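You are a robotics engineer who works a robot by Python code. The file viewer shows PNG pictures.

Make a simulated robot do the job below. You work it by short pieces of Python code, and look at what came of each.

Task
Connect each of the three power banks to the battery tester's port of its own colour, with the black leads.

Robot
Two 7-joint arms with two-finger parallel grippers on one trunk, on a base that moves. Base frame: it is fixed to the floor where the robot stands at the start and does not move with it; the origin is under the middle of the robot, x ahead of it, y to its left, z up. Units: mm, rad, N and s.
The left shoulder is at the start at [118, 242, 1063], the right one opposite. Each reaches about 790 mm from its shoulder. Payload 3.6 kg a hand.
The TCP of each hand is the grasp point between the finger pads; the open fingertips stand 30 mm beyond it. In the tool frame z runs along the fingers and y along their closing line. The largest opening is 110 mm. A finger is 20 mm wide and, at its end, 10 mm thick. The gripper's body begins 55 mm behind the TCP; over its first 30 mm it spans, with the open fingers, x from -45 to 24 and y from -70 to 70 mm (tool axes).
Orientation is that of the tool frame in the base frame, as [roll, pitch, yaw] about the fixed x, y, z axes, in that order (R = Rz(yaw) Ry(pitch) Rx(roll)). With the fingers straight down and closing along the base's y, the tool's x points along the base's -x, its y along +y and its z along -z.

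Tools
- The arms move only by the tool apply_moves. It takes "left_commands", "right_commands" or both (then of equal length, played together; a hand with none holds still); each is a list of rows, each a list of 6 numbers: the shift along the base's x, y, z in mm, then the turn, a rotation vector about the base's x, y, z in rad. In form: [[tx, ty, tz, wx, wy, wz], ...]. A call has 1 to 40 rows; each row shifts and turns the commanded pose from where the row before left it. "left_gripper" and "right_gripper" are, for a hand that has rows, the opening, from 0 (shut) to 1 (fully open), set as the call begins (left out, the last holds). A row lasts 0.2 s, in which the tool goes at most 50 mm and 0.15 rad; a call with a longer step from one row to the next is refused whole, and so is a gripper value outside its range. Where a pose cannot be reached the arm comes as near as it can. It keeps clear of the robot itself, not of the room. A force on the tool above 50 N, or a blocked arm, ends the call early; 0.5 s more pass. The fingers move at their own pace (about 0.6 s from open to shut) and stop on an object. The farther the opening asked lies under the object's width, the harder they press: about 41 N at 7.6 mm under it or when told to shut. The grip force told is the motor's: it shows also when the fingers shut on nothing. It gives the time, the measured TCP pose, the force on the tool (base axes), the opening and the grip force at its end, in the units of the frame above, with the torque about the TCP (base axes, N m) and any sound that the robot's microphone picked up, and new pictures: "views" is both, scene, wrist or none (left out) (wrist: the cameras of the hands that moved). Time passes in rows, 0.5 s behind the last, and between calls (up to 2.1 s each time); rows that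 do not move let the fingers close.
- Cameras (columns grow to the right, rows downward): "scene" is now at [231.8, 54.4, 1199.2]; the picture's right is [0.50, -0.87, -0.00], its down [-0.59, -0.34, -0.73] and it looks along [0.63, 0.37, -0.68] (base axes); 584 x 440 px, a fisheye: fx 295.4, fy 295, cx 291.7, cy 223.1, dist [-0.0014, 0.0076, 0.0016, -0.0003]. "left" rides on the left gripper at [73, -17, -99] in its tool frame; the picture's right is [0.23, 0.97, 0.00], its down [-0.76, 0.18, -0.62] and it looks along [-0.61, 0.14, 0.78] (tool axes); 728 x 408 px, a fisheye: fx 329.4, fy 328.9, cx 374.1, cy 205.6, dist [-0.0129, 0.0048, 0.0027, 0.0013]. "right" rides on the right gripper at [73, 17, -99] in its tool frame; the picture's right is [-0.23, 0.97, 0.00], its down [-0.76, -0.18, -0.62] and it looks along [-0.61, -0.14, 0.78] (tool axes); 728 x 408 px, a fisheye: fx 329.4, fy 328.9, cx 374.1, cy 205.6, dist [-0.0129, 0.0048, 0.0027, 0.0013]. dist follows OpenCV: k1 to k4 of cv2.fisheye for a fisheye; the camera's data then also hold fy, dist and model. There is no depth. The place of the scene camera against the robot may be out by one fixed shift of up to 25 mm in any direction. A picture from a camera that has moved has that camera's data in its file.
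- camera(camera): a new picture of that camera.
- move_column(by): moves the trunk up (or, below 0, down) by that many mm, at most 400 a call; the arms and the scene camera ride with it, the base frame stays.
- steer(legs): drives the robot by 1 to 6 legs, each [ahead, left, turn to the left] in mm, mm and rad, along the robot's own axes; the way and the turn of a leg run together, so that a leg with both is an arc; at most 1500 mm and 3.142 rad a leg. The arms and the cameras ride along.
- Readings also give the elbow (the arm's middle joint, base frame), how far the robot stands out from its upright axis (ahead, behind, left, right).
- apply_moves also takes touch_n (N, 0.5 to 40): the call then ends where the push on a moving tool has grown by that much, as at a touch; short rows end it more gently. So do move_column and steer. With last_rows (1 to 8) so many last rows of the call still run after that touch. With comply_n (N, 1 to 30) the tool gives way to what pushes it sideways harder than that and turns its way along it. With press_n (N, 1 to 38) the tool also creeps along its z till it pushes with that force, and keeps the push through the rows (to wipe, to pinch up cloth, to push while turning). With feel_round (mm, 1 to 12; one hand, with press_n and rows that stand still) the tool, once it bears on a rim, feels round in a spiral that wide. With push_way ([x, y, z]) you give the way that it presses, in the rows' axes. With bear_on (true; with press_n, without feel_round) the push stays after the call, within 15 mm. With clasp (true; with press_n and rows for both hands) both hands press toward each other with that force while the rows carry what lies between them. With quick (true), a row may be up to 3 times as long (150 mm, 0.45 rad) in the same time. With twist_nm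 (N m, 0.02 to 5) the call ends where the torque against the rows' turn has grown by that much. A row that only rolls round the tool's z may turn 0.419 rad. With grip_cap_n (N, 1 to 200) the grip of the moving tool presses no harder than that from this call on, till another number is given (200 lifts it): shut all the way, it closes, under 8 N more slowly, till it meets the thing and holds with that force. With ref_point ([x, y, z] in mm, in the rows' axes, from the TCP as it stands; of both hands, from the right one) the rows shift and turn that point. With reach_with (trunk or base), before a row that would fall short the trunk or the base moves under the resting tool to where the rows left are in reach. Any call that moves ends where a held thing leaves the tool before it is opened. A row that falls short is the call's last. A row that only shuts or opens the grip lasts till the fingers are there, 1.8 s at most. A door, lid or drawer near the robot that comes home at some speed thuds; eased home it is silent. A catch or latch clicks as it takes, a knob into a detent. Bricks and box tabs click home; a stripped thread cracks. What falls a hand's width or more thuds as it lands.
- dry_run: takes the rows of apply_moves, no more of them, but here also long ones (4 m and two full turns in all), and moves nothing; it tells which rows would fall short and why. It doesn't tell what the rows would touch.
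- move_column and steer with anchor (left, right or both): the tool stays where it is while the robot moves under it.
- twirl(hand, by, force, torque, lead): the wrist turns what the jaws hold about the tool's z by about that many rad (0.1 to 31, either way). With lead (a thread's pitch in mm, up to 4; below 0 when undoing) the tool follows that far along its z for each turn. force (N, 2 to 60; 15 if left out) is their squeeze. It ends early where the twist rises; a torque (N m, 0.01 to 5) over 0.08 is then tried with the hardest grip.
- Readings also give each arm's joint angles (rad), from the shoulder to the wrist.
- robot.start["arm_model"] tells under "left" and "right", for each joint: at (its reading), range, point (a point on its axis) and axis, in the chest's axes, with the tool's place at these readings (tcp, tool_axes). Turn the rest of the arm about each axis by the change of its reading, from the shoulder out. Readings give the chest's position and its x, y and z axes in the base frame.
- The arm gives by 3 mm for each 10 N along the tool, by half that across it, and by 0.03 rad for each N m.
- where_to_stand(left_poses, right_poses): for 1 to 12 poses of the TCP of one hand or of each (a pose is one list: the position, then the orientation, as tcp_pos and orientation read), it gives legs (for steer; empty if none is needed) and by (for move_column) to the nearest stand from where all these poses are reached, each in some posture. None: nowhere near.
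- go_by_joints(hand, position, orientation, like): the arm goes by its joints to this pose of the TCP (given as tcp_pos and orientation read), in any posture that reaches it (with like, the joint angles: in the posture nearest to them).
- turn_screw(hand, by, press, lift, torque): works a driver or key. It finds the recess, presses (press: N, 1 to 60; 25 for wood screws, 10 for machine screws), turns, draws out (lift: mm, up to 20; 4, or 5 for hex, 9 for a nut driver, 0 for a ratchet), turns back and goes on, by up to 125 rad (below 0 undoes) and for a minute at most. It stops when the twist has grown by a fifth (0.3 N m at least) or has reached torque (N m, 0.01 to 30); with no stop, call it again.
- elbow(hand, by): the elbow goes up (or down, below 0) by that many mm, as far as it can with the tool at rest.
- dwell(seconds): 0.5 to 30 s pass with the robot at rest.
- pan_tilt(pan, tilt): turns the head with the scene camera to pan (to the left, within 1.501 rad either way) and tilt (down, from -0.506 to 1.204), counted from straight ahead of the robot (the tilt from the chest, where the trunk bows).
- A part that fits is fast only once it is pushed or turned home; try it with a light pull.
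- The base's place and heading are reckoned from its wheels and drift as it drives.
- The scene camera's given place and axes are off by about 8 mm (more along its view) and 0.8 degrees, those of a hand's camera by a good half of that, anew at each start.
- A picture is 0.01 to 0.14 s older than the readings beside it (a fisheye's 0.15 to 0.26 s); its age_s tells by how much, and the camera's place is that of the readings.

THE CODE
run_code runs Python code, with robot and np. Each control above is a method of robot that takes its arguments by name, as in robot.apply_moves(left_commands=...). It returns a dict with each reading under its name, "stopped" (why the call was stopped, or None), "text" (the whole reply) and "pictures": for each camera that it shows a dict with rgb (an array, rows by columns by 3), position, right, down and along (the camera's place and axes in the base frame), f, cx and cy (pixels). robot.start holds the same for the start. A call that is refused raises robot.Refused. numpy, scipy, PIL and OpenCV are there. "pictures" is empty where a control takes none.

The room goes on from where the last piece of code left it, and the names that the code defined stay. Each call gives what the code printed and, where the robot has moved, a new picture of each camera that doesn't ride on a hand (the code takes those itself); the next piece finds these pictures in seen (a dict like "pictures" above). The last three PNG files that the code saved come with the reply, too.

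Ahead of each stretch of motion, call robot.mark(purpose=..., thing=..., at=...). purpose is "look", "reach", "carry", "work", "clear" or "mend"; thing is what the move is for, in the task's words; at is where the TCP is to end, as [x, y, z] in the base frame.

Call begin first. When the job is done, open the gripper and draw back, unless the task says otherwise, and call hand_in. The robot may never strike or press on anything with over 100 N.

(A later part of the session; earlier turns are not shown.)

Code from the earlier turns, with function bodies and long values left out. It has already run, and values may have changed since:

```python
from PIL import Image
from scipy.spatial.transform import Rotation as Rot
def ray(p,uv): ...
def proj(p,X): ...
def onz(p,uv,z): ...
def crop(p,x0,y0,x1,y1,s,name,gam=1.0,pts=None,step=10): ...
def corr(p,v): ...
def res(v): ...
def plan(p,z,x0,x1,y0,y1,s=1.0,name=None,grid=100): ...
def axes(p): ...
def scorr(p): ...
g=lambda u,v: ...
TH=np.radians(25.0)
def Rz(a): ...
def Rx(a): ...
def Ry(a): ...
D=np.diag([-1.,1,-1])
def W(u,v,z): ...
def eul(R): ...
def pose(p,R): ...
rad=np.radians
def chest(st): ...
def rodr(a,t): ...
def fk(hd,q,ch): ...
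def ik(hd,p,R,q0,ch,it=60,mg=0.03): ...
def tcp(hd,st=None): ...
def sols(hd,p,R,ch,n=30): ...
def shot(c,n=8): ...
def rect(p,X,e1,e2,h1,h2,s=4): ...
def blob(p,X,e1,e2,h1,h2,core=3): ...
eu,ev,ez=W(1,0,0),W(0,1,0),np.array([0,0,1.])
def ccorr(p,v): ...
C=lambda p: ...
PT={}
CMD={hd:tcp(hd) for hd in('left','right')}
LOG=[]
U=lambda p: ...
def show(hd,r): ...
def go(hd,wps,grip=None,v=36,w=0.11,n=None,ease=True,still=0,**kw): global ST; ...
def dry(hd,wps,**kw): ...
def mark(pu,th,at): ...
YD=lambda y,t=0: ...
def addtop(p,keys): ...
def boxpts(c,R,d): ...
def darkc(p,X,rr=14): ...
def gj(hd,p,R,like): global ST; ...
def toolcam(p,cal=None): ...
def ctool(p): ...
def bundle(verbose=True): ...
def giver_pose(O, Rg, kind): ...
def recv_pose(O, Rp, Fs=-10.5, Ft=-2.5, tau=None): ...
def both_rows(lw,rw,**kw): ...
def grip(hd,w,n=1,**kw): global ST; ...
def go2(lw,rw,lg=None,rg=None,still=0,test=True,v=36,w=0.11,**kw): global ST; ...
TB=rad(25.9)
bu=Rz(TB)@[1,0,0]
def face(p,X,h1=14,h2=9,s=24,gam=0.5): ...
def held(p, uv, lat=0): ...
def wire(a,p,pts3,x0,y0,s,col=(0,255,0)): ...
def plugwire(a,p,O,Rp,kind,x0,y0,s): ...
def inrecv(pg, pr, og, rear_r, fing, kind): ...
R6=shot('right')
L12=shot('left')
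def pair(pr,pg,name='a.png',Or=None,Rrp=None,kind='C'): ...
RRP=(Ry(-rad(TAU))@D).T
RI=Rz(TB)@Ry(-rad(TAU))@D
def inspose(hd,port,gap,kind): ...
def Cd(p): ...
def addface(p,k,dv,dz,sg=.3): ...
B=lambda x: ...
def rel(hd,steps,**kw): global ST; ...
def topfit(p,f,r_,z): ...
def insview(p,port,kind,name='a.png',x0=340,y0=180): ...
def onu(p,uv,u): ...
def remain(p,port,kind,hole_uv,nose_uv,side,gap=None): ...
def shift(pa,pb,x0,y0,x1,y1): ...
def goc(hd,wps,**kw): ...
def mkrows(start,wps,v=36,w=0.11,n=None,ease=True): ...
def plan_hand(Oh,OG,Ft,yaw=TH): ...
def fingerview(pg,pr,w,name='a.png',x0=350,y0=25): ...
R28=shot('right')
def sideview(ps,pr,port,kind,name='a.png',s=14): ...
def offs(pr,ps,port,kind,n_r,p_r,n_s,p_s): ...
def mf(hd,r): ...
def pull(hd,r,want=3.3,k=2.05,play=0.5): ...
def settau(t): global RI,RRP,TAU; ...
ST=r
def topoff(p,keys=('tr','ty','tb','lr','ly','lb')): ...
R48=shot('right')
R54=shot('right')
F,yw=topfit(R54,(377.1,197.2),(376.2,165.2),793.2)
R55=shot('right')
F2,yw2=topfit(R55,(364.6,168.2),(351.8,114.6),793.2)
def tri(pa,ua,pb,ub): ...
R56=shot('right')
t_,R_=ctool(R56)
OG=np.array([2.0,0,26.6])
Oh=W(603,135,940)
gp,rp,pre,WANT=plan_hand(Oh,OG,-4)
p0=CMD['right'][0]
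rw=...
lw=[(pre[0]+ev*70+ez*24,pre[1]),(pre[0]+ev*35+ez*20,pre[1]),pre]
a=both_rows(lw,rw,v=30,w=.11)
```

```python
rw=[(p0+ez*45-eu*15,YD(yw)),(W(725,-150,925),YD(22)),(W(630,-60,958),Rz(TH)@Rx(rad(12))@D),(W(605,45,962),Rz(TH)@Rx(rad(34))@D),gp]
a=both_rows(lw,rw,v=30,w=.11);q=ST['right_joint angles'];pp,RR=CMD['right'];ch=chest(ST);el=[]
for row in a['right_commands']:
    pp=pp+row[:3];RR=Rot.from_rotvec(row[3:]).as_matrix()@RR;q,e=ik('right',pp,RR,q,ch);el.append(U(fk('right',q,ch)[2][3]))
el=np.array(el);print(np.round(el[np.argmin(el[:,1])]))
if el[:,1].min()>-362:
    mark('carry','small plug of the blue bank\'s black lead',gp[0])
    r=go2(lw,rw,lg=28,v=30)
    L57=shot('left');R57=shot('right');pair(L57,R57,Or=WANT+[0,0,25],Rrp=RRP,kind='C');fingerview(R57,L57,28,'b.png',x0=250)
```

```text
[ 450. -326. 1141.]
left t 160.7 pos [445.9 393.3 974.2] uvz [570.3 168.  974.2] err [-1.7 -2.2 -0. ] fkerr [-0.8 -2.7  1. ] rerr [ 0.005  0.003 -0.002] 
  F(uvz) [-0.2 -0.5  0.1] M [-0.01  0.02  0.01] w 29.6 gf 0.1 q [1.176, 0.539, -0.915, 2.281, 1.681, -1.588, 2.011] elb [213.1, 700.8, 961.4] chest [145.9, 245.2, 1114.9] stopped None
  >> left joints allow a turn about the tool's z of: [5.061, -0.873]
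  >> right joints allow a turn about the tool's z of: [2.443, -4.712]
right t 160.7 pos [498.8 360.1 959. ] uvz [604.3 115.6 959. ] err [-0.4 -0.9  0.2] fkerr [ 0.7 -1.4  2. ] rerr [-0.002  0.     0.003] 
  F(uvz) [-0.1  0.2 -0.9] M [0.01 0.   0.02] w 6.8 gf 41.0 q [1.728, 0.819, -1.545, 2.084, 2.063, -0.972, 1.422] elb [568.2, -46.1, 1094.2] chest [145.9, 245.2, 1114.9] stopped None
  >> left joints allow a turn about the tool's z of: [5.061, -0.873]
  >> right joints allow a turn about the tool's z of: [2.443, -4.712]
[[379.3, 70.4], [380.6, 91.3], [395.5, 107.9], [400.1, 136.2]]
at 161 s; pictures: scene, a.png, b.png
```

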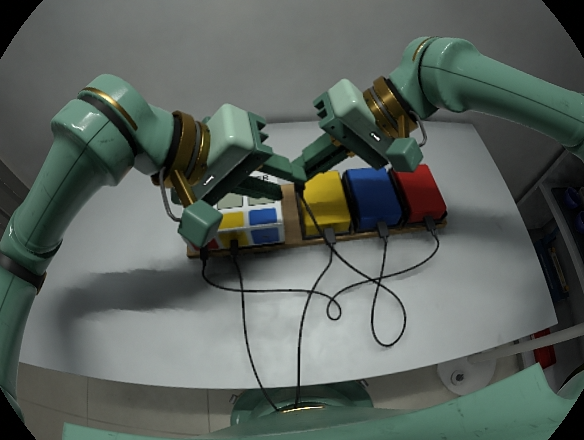

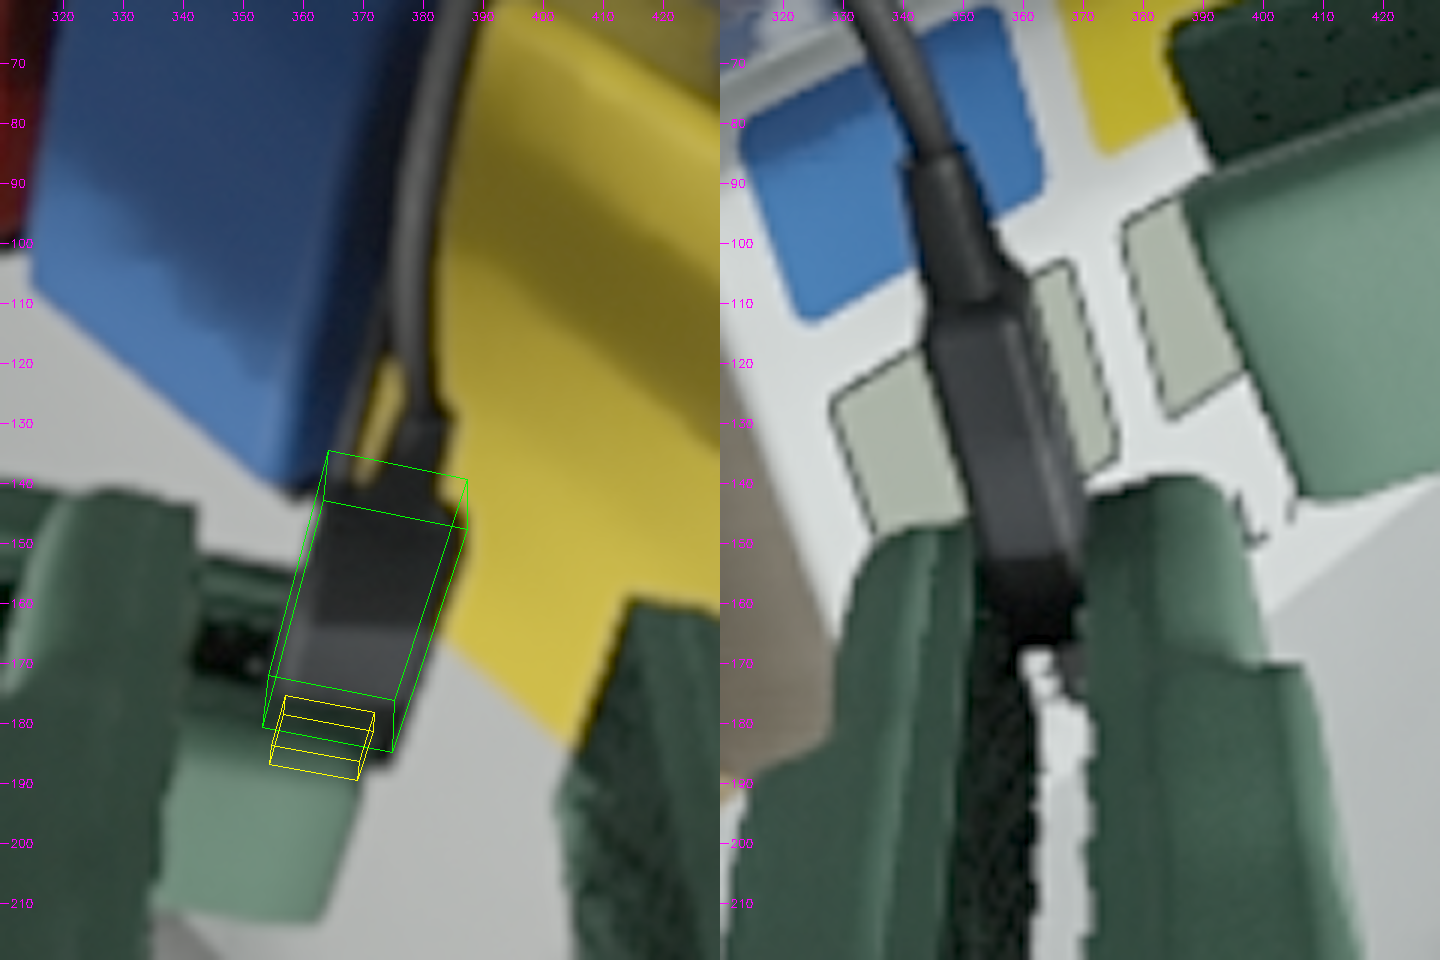

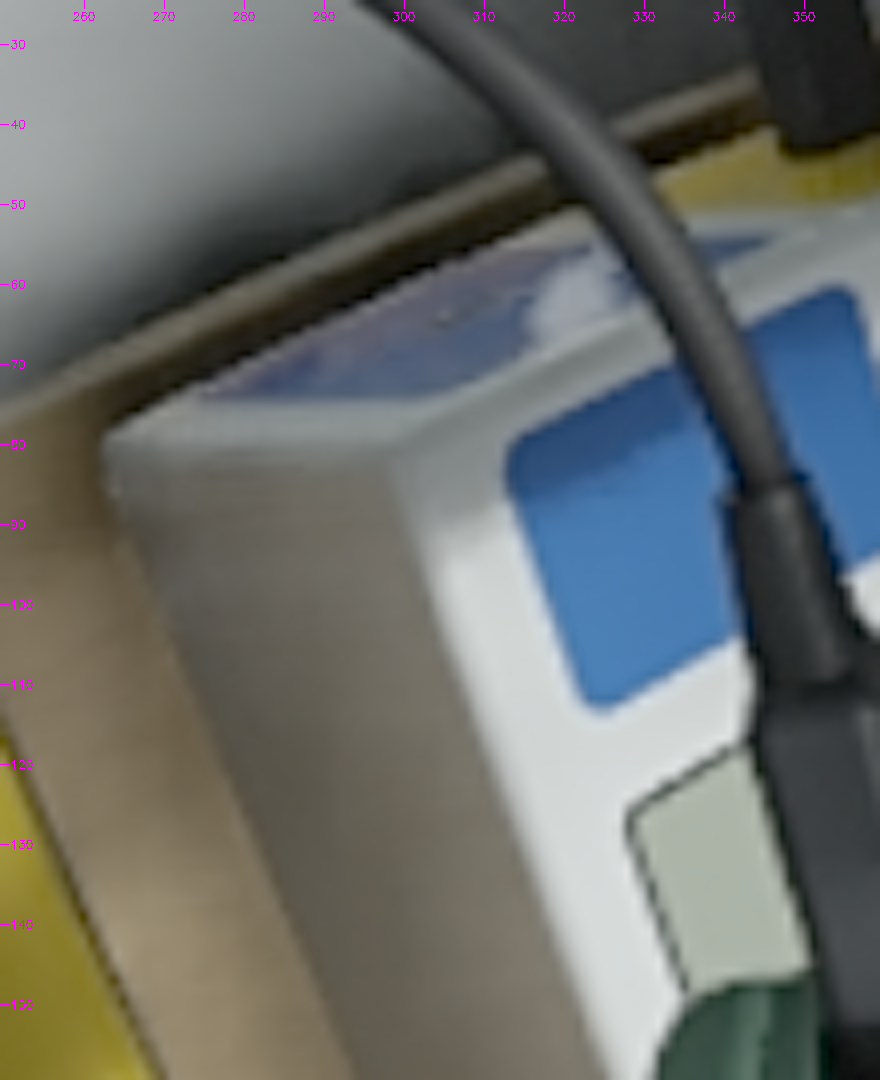

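```python
fingerview(R57,L57,29.6,'b.png',x0=335)
crop(L57,340,110,410,200,12,'a.png',0.45)
print(ctool(L57)[0]-CMD['left'][0],ctool(R57)[0]-CMD['right'][0])
```

```text
[[379.3, 69.9], [380.7, 92.0], [395.4, 107.3], [400.2, 137.1]]
[-1.077 -4.305  1.146] [-0.805 -0.011  1.816]
at 161 s; pictures: b.png, a.png
```

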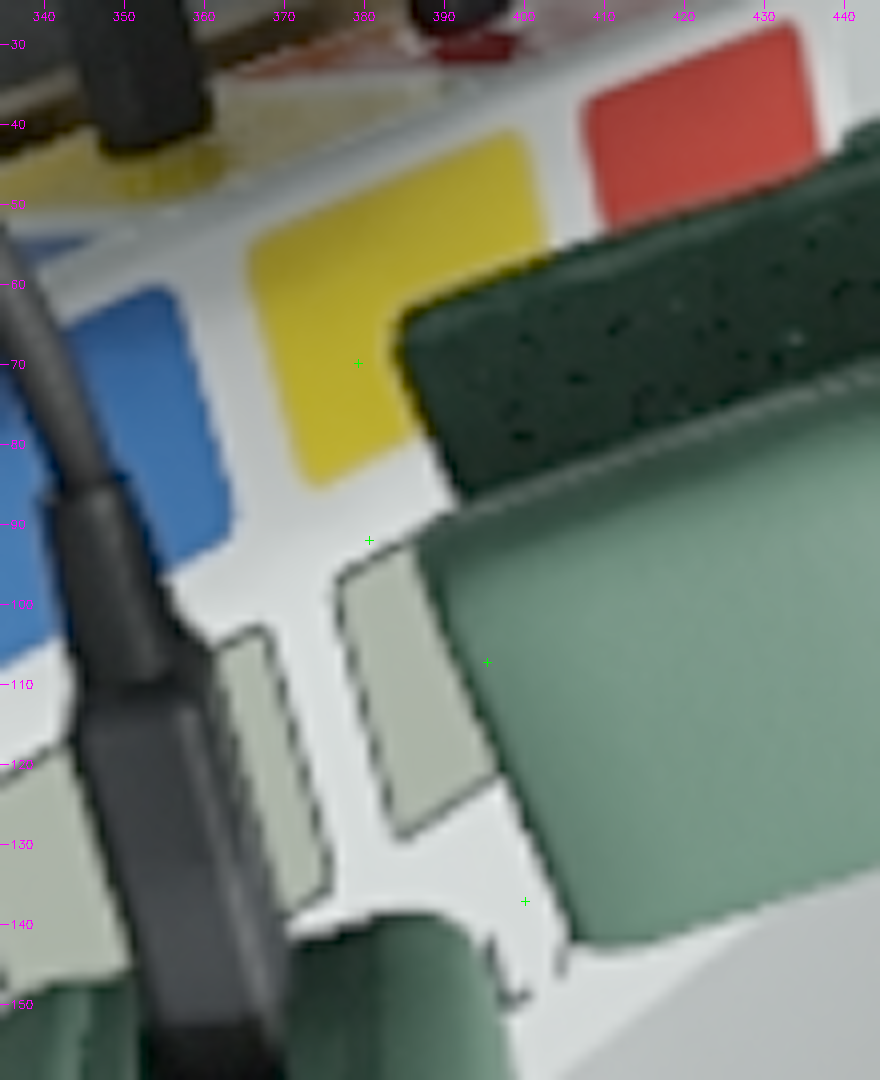

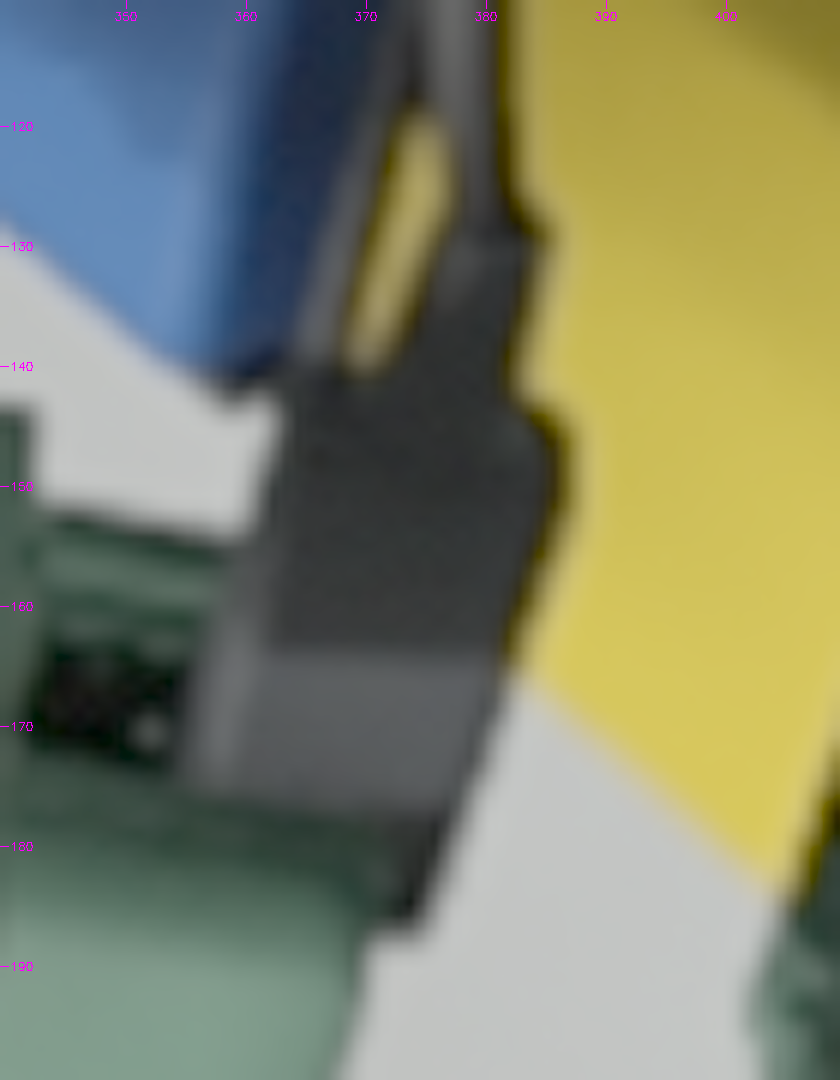

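```python
h=29.6/2+.85
Oin=inrecv(R57,L57,OG,(375,141.8),[(np.array([9.8,h,29.6]),(383,64.8)),(np.array([9.8,-h,29.6]),(385.5,91.5)),(np.array([-9.8,-h,29.6]),(404.8,137.5))],'C')
print(Oin,WANT+[0,0,25])
```

```text
delta [-0.791  2.09   0.25 ] [ 0.976 -0.228  0.141  3.898 -0.036 -1.251 -0.266 -2.471 -0.079  0.209  0.025]
[-23.361   0.646  51.941] [-21.331   0.     52.936]
at 161 s; pictures: none, as the robot has not moved
```

```python
pl=CMD['left'][0]+pre[1]@np.array([-0.4,0.4,24.2])
mark('reach','small plug of the blue bank\'s black lead',pl)
r=go('left',[(pl,pre[1])],v=8,touch_n=4)
L58=shot('left');R58=shot('right');pair(L58,R58,Or=np.array([-22,0,27.5]),Rrp=RRP,kind='C');fingerview(R58,L58,29.6,'b.png',x0=300)
```

```text
left t 162.5 pos [458.1 381.3 957.7] uvz [576.3 152.  957.7] err [-0.7 -1.1  0.5] fkerr [-0.3 -2.1  2. ] rerr [ 0.006  0.002 -0.002] 
  F(uvz) [0.2 0.6 0. ] M [-0.02 -0.01  0.  ] w 29.6 gf 0.0 q [1.147, 0.489, -0.949, 2.238, 1.607, -1.573, 1.986] elb [215.1, 686.4, 956.2] chest [145.8, 245.2, 1114.9] stopped None
  >> left joints allow a turn about the tool's z of: [4.887, -1.047]
[[331.9, 93.3], [322.5, 120.5], [349.8, 128.3], [345.0, 161.6]]
at 162 s; pictures: scene, a.png, b.png
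```

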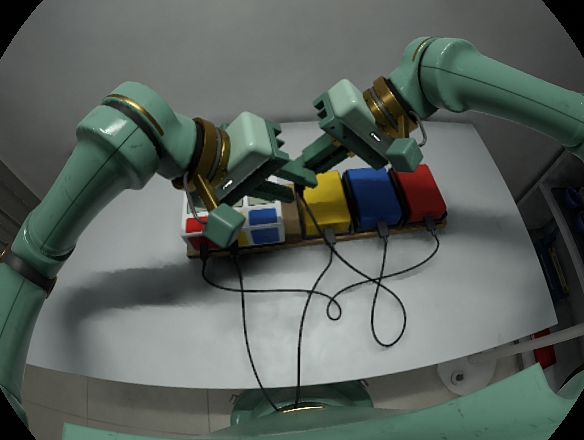

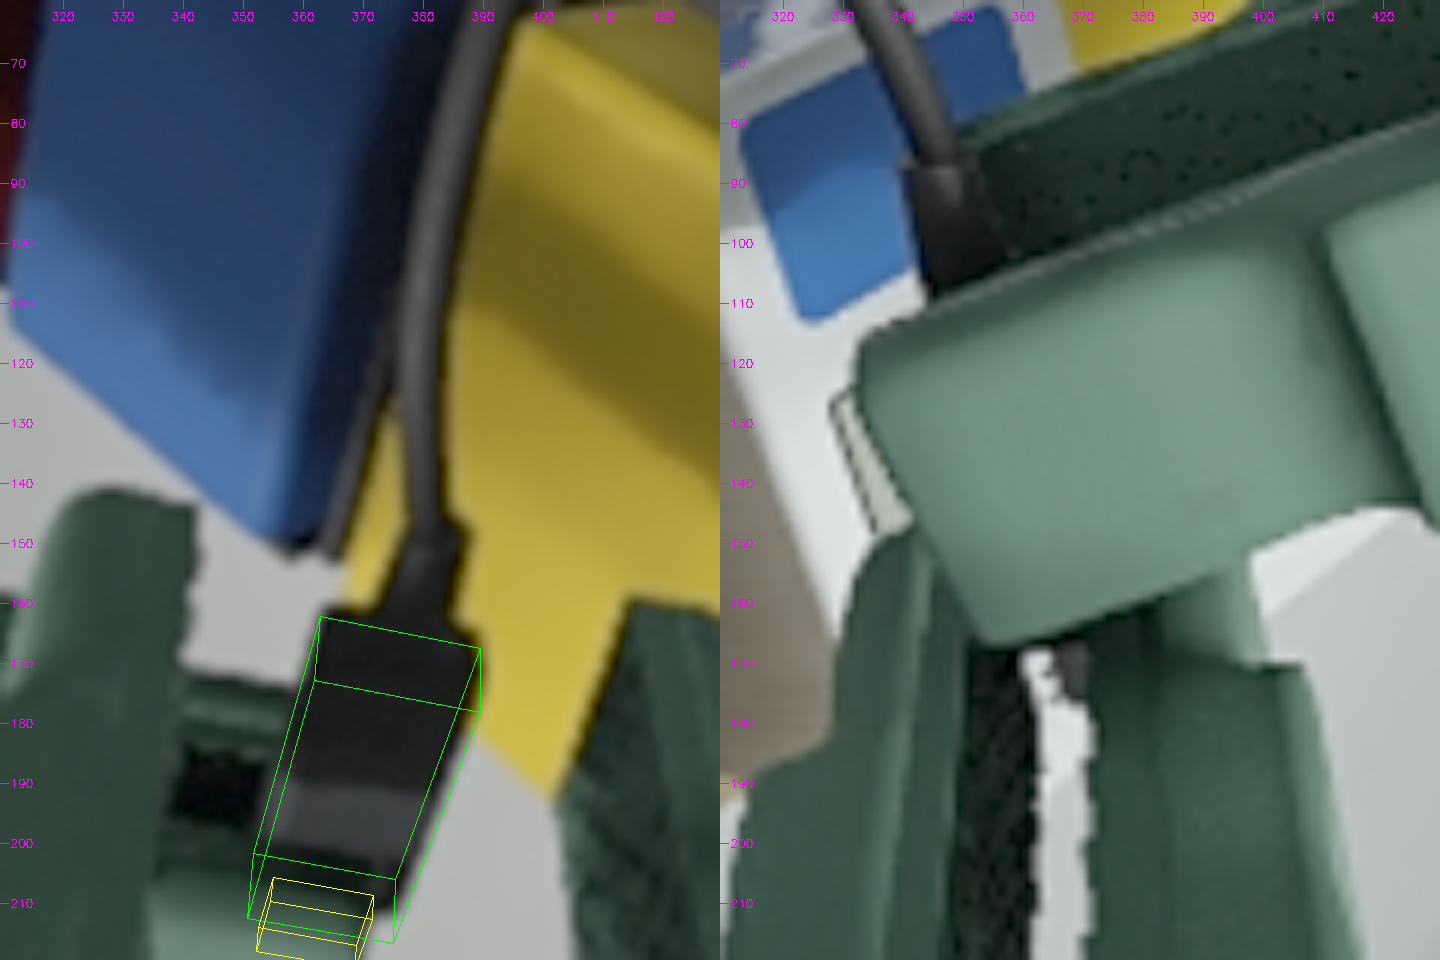

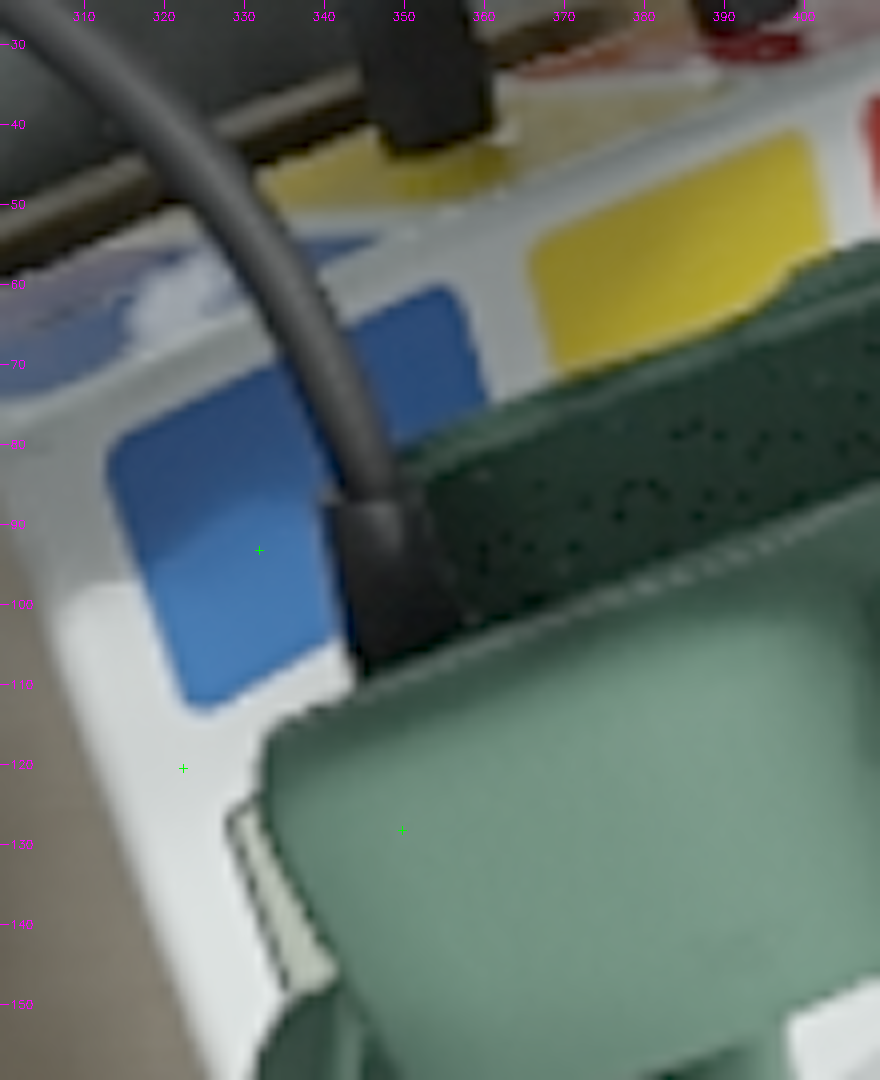

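```python
Oin=inrecv(R58,L58,OG,(376,162.6),[(np.array([9.8,-h,29.6]),(331.8,117)),(np.array([-9.8,-h,29.6]),(353,161))],'C')
print(Oin)
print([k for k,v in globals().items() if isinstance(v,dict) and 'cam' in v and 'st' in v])
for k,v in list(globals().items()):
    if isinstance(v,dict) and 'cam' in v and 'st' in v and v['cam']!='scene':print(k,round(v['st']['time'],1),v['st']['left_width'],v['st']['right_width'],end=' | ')
```

```text
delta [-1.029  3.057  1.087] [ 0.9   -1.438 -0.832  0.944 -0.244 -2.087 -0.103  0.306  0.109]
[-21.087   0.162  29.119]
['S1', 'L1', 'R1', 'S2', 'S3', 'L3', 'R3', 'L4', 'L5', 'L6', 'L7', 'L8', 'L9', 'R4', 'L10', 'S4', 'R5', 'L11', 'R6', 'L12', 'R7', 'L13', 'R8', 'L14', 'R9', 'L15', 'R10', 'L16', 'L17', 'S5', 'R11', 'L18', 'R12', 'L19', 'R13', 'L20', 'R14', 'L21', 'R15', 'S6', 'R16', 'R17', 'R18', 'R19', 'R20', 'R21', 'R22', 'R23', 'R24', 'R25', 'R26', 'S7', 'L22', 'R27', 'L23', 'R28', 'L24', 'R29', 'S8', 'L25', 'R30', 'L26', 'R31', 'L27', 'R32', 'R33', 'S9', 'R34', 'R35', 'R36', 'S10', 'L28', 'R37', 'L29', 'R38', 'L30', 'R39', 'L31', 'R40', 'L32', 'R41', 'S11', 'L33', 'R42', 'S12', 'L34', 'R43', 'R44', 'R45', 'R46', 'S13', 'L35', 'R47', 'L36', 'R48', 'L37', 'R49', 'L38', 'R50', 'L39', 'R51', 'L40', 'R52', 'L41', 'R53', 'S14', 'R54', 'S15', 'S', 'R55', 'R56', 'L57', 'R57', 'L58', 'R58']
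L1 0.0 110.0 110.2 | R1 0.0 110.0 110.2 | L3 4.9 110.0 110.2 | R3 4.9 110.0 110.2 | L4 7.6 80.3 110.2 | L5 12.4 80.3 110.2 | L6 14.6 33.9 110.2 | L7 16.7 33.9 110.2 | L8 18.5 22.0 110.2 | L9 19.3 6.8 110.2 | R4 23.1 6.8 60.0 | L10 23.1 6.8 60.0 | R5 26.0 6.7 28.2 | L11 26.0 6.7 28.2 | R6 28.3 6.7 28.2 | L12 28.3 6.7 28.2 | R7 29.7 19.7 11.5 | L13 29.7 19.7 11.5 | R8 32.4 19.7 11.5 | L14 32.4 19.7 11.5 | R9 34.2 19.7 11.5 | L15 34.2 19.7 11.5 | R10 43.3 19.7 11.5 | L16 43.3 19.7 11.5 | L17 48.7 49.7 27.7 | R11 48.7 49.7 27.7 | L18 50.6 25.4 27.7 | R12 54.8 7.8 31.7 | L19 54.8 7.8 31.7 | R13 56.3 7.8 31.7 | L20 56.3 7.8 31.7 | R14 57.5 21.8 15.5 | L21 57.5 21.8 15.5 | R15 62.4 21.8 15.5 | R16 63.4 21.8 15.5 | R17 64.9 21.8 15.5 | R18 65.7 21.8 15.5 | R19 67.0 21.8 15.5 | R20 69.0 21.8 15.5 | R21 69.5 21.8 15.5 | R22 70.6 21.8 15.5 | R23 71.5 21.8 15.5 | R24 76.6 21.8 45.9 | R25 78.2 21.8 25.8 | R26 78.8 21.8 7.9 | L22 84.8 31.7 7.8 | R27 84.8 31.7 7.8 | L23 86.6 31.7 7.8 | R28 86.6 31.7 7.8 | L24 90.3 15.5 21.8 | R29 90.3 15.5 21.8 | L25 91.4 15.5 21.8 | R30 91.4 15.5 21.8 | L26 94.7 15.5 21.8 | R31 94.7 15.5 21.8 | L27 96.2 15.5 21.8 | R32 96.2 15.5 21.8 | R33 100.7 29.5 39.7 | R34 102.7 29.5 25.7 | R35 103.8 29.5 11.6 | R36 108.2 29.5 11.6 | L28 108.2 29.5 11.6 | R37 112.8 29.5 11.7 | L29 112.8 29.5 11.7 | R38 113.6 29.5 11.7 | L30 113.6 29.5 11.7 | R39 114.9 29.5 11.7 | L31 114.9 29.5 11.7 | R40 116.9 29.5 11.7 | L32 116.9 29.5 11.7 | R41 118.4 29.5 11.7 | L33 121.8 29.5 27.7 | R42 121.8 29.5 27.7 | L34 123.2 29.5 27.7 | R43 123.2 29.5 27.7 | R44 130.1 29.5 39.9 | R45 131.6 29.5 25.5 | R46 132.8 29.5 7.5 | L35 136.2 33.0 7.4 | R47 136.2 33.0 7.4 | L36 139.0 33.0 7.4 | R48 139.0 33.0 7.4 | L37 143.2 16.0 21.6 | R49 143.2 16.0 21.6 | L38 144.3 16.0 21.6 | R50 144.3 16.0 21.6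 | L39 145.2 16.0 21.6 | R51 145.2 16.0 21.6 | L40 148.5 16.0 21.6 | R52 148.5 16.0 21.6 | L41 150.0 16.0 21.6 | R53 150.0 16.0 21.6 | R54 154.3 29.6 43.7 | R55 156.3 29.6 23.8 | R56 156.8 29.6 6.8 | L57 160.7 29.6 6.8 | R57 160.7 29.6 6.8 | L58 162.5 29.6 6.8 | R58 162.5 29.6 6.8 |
at 162 s; pictures: none, as the robot has not moved
```

```python
ims=[crop(p_,305,70,405,210,5,None,0.55) for p_ in(R58,R28,R48)]
Image.fromarray(np.hstack(ims)).save('a.png')
ims=[crop(p_,330,90,430,230,5,None,0.55) for p_ in(L12,R6,L58)]
Image.fromarray(np.hstack(ims)).save('b.png')
```

```text
at 162 s; pictures: a.png, b.png
```

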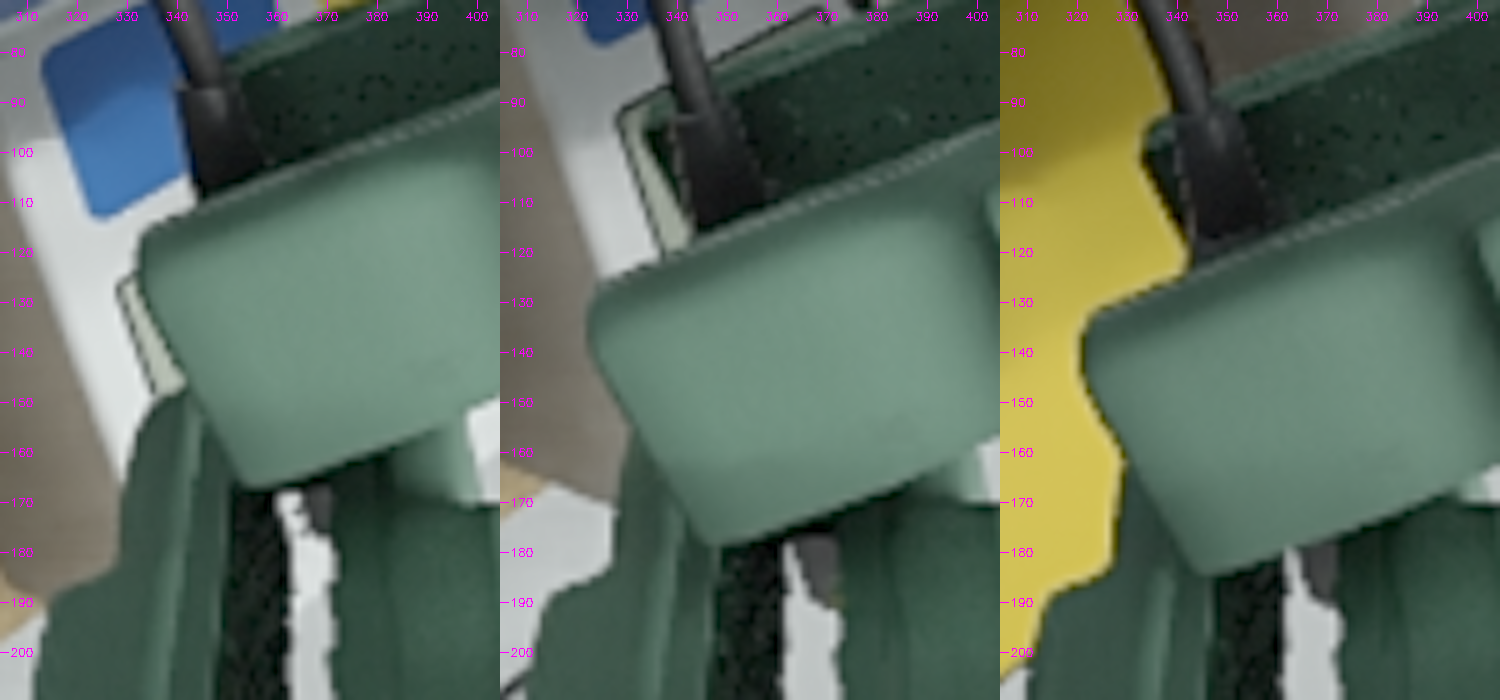

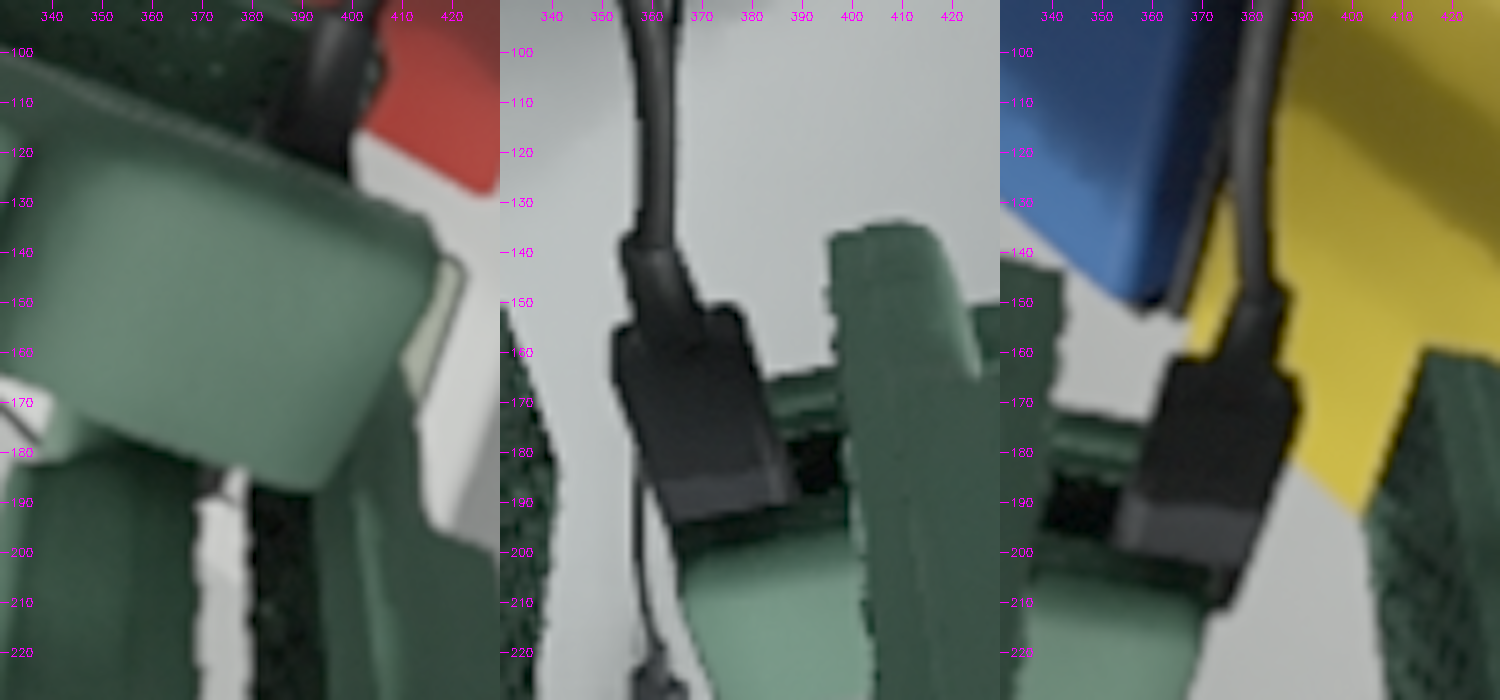

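```python
pl=CMD['left'][0]+pre[1]@np.array([0,0,3.0])
mark('reach','small plug of the blue bank\'s black lead',pl)
r=go('left',[(pl,pre[1])],n=2,ease=False)
L59=shot('left');R59=shot('right');pair(L59,R59,Or=np.array([-22,0,27.]),Rrp=RRP,kind='C')
```

```text
left t 163.1 pos [460.9 379.6 956.6] uvz [578.1 149.2 956.6] err [ 0.8 -1.2  1.5] fkerr [ 0.6 -1.3  2.7] rerr [ 0.006  0.002 -0.002] 
  F(uvz) [ 0.5 -0.3  0.1] M [0.   0.01 0.  ] w 29.6 gf 0.0 q [1.145, 0.483, -0.951, 2.229, 1.602, -1.571, 1.981] elb [220.1, 687.9, 949.2] chest [145.8, 245.2, 1114.9] stopped None
  >> left joints allow a turn about the tool's z of: [4.887, -1.047]
at 163 s; pictures: scene, a.png
```

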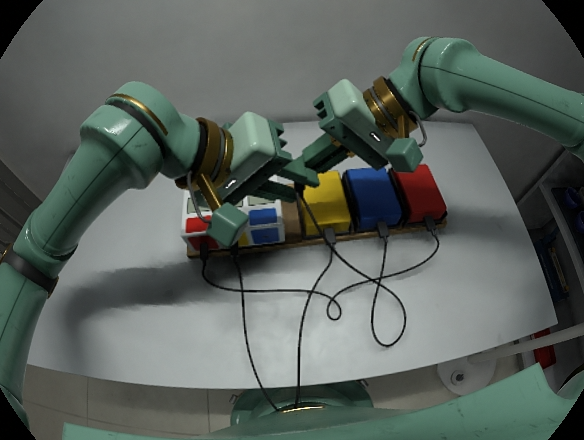

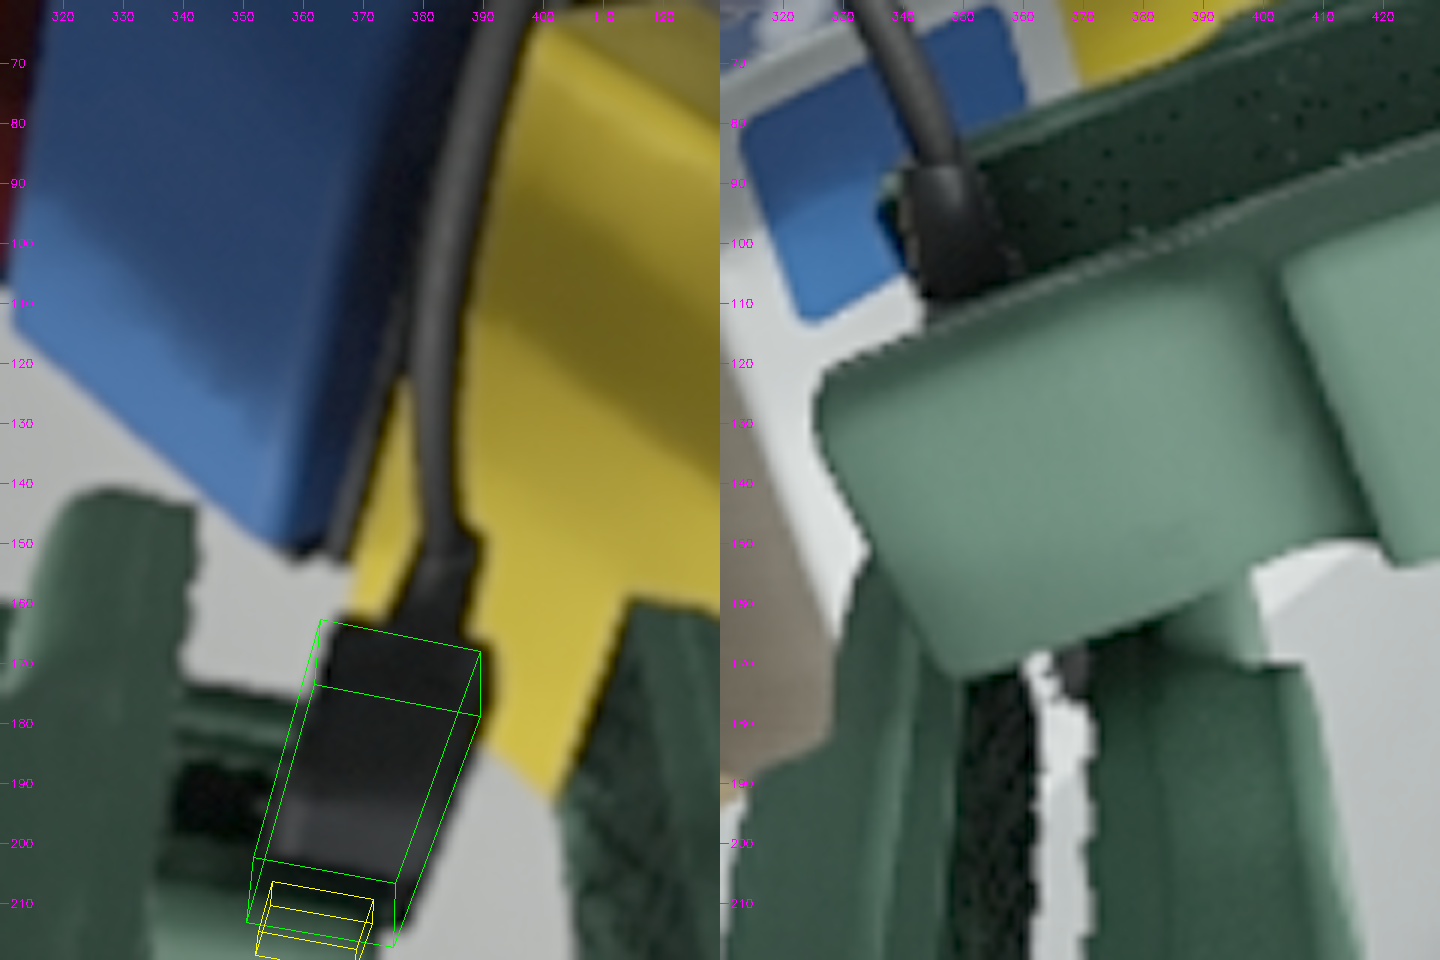

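```python
r=grip('left',0)
if 10.5<r['left_width']<12.5:
    mark('clear','small plug of the blue bank\'s black lead',CMD['right'][0])
    r=grip('right',20)
L60=shot('left');R60=shot('right');pair(L60,R60,Or=np.array([-22,0,27.]),Rrp=RRP,kind='C')
a=crop(L60,335,150,405,235,11,None,0.5);a2=a.copy();plugwire(a2,toolcam(L60),np.array([-22,0,27.]),RRP,'C',335,150,11);Image.fromarray(np.hstack([a,a2])).save('b.png')
```

```text
left t 163.7 pos [460.6 379.2 954.3] uvz [577.7 149.  954.3] err [ 0.5 -1.6 -0.8] fkerr [-0.5 -2.1  1.6] rerr [ 0.005  0.003 -0.002] 
  F(uvz) [-0.7  0.3 -0.3] M [ 0.01 -0.    0.03] w 11.7 gf 40.8 q [1.143, 0.483, -0.953, 2.231, 1.602, -1.571, 1.983] elb [220.1, 687.9, 949.2] chest [145.8, 245.2, 1114.9] stopped None
  >> left_mean force: [-0.21, 0.53, -0.04]
  >> right_mean force: [-0.05, -0.37, -0.03]
  >> left joints allow a turn about the tool's z of: [4.887, -1.047]
right t 164.4 pos [498.3 360.  958.8] uvz [603.8 115.7 958.8] err [-0.9 -1.  -0. ] fkerr [ 0.  -1.2  1.8] rerr [-0.005  0.001  0.004] 
  F(uvz) [ 0.6 -0.1 -0.2] M [0.03 0.01 0.  ] w 19.6 gf 0.0 q [1.728, 0.817, -1.545, 2.084, 2.063, -0.974, 1.422] elb [568.2, -46.1, 1094.2] chest [145.8, 245.2, 1114.9] stopped None
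  >> left_mean force: [-0.22, 0.43, -0.25]
  >> right_mean force: [-0.1, -0.03, 0.26]
  >> right joints allow a turn about the tool's z of: [2.443, -4.712]
at 164 s; pictures: scene, a.png, b.png
```

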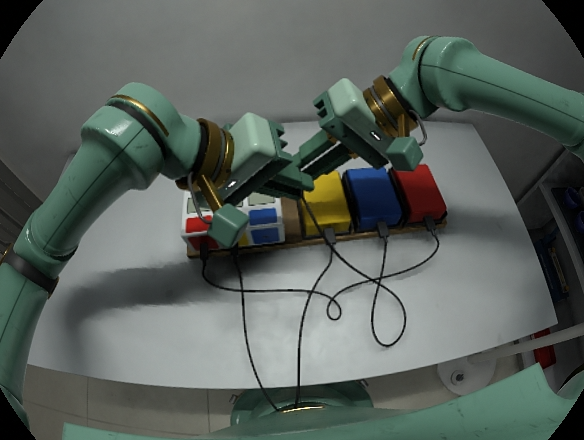

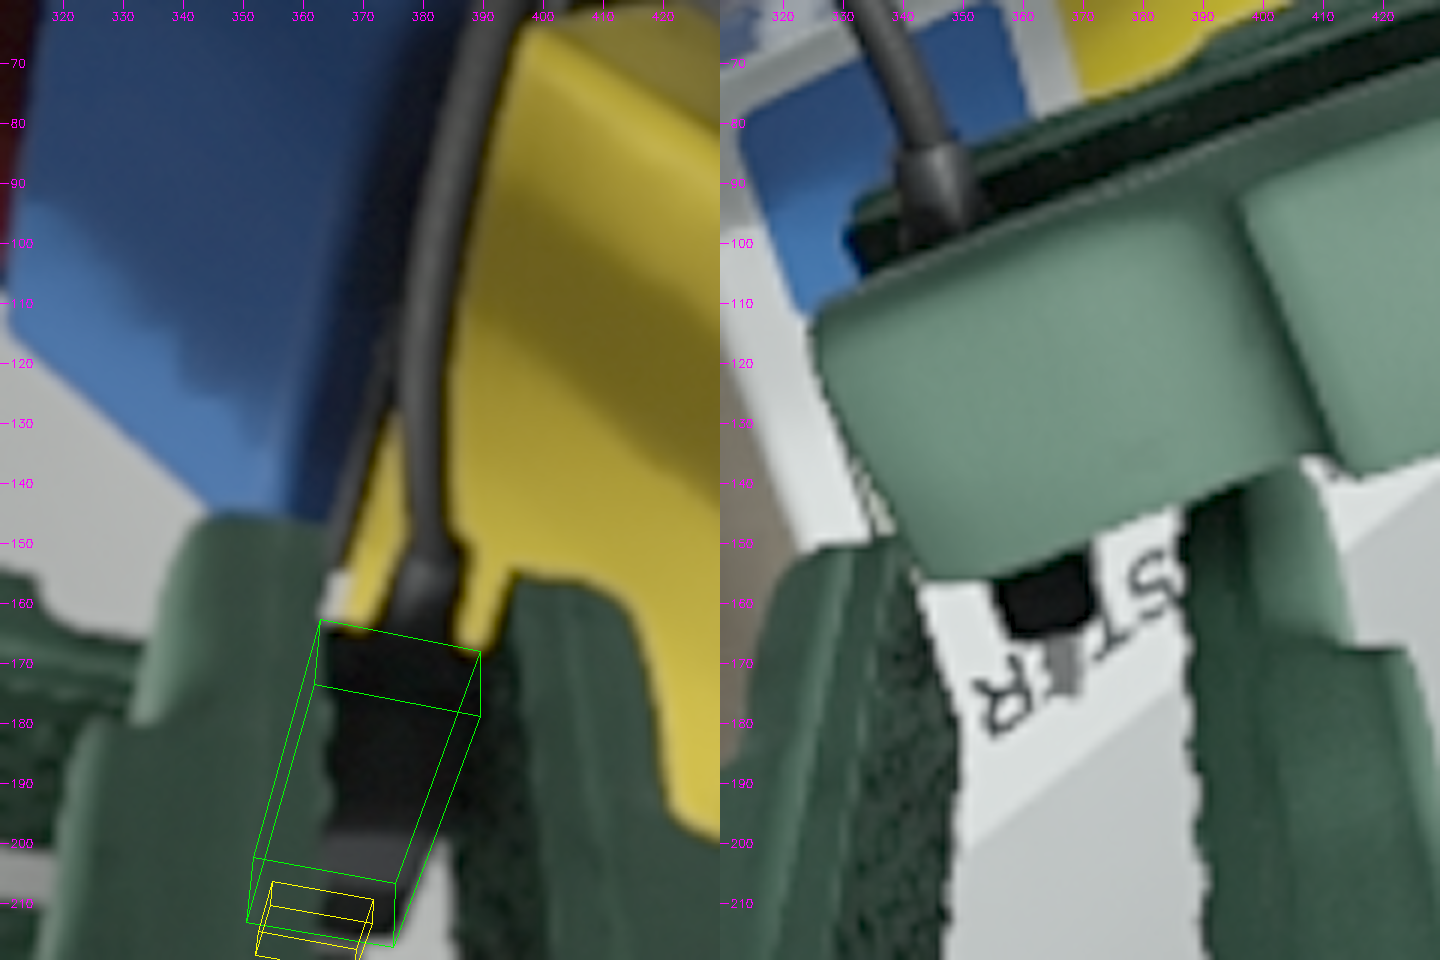

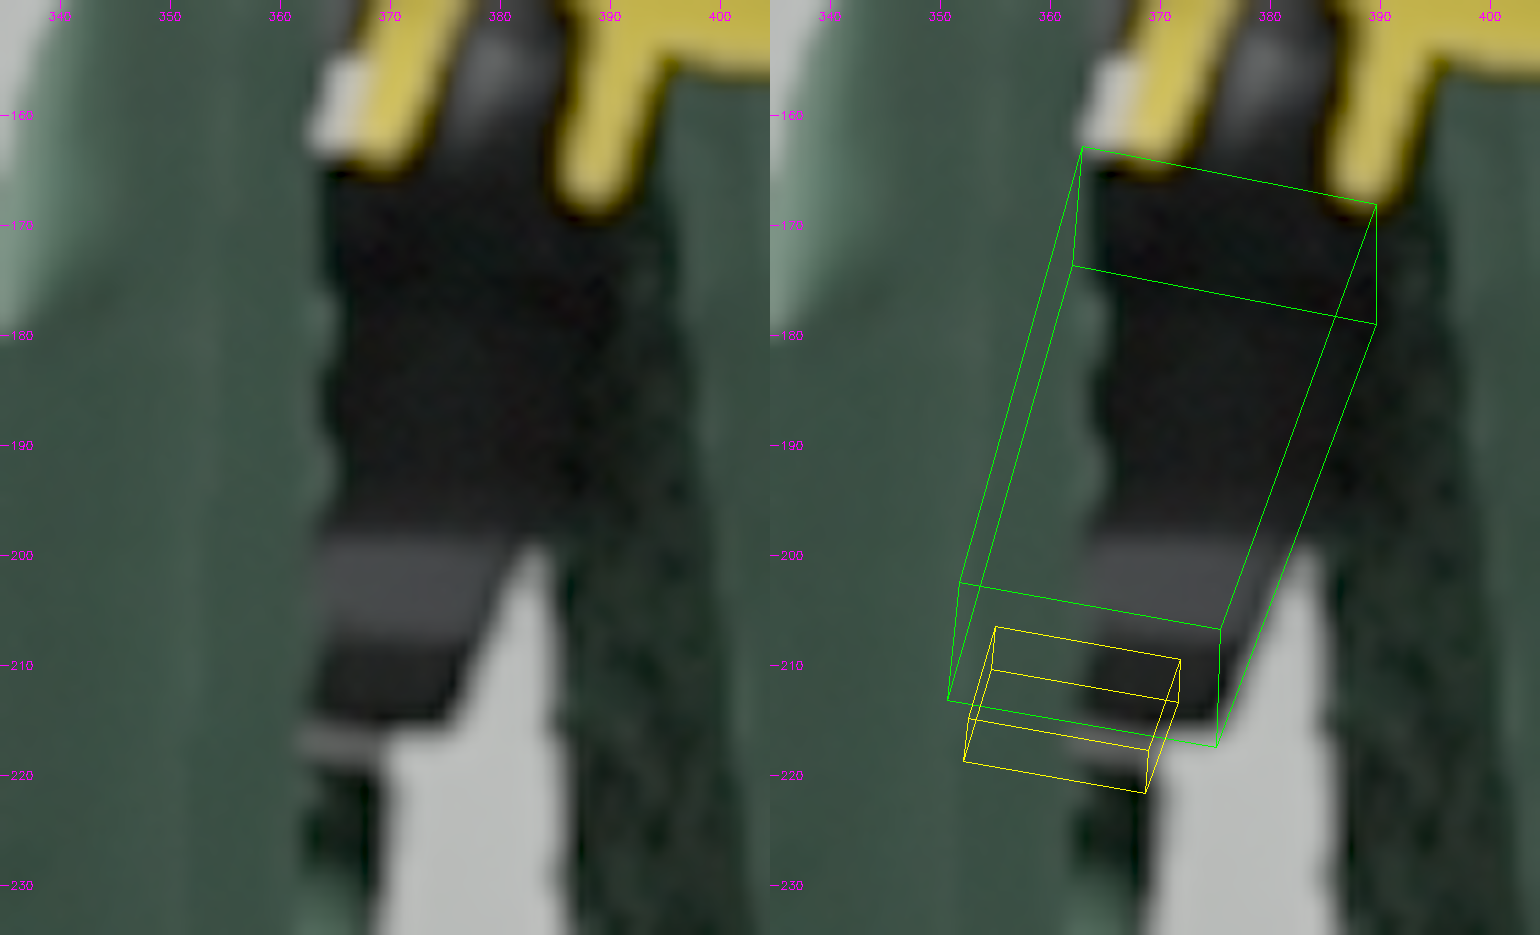

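```python
OR=np.array([-21.4,0,26.6])
pi_=inspose('left',PT['pb'],4.5,'C');print(U(pi_))
pl,Rl=CMD['left'];pr_,Rr=CMD['right']
lw=[(pl-eu*22,Rl),(W(532,172,912),Rz(TB)@Rx(rad(-18))@Ry(-rad(10))@D),(pi_-bu*12+ez*10,RI),(pi_,RI)]
Rs=Rz(TH)@Rx(rad(42))@D
rw=[(pr_-Rr[:,2]*25+eu*3,Rr),(W(600,65,945),Rs),(W(590,62,905),Rs)]
mark('carry','small plug of the blue bank\'s black lead',pi_)
r=go2(lw,rw,v=22,w=.1,still=1)
L61=shot('left');R61=shot('right')
insview(L61,PT['pb'],'C','a.png',x0=335,y0=190);sideview(R61,L61,PT['pb'],'C','b.png')
```

```text
[538.737 190.954 850.263]
left t 167.2 pos [407.9 403.  850.6] uvz [540.  192.9 850.6] err [0.3 2.3 0.3] fkerr [ 0.2 -0.6  1.4] rerr [-0.004  0.001 -0.003] 
  F(uvz) [ 0.3 -1.2  0.1] M [-0.01  0.03 -0.02] w 11.7 gf 40.6 q [1.48, 0.323, -1.539, 2.145, 1.84, -2.115, 2.512] elb [290.4, 663.0, 1018.3] chest [145.8, 245.2, 1114.9] stopped None
  >> left joints allow a turn about the tool's z of: [5.76, -0.524]
  >> right joints allow a turn about the tool's z of: [2.618, -4.538]
right t 167.2 pos [507.8 306.1 905.4] uvz [589.6  62.8 905.4] err [-0.7  0.6  0.4] fkerr [-0.8 -0.6  1.1] rerr [ 0.005 -0.001  0.001] 
  F(uvz) [ 0.4 -0.2  0.3] M [-0.01 -0.02  0.  ] w 19.6 gf 0.0 q [1.628, 0.977, -1.6, 2.147, 2.005, -0.949, 1.285] elb [546.8, -99.7, 1076.9] chest [145.8, 245.2, 1114.9] stopped None
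  >> left joints allow a turn about the tool's z of: [5.76, -0.524]
  >> right joints allow a turn about the tool's z of: [2.618, -4.538]
camoff [ 0.42  -0.62   1.586] port-O [ 9.192 -1.739 -0.235]
at 167 s; pictures: scene, a.png, b.png
```

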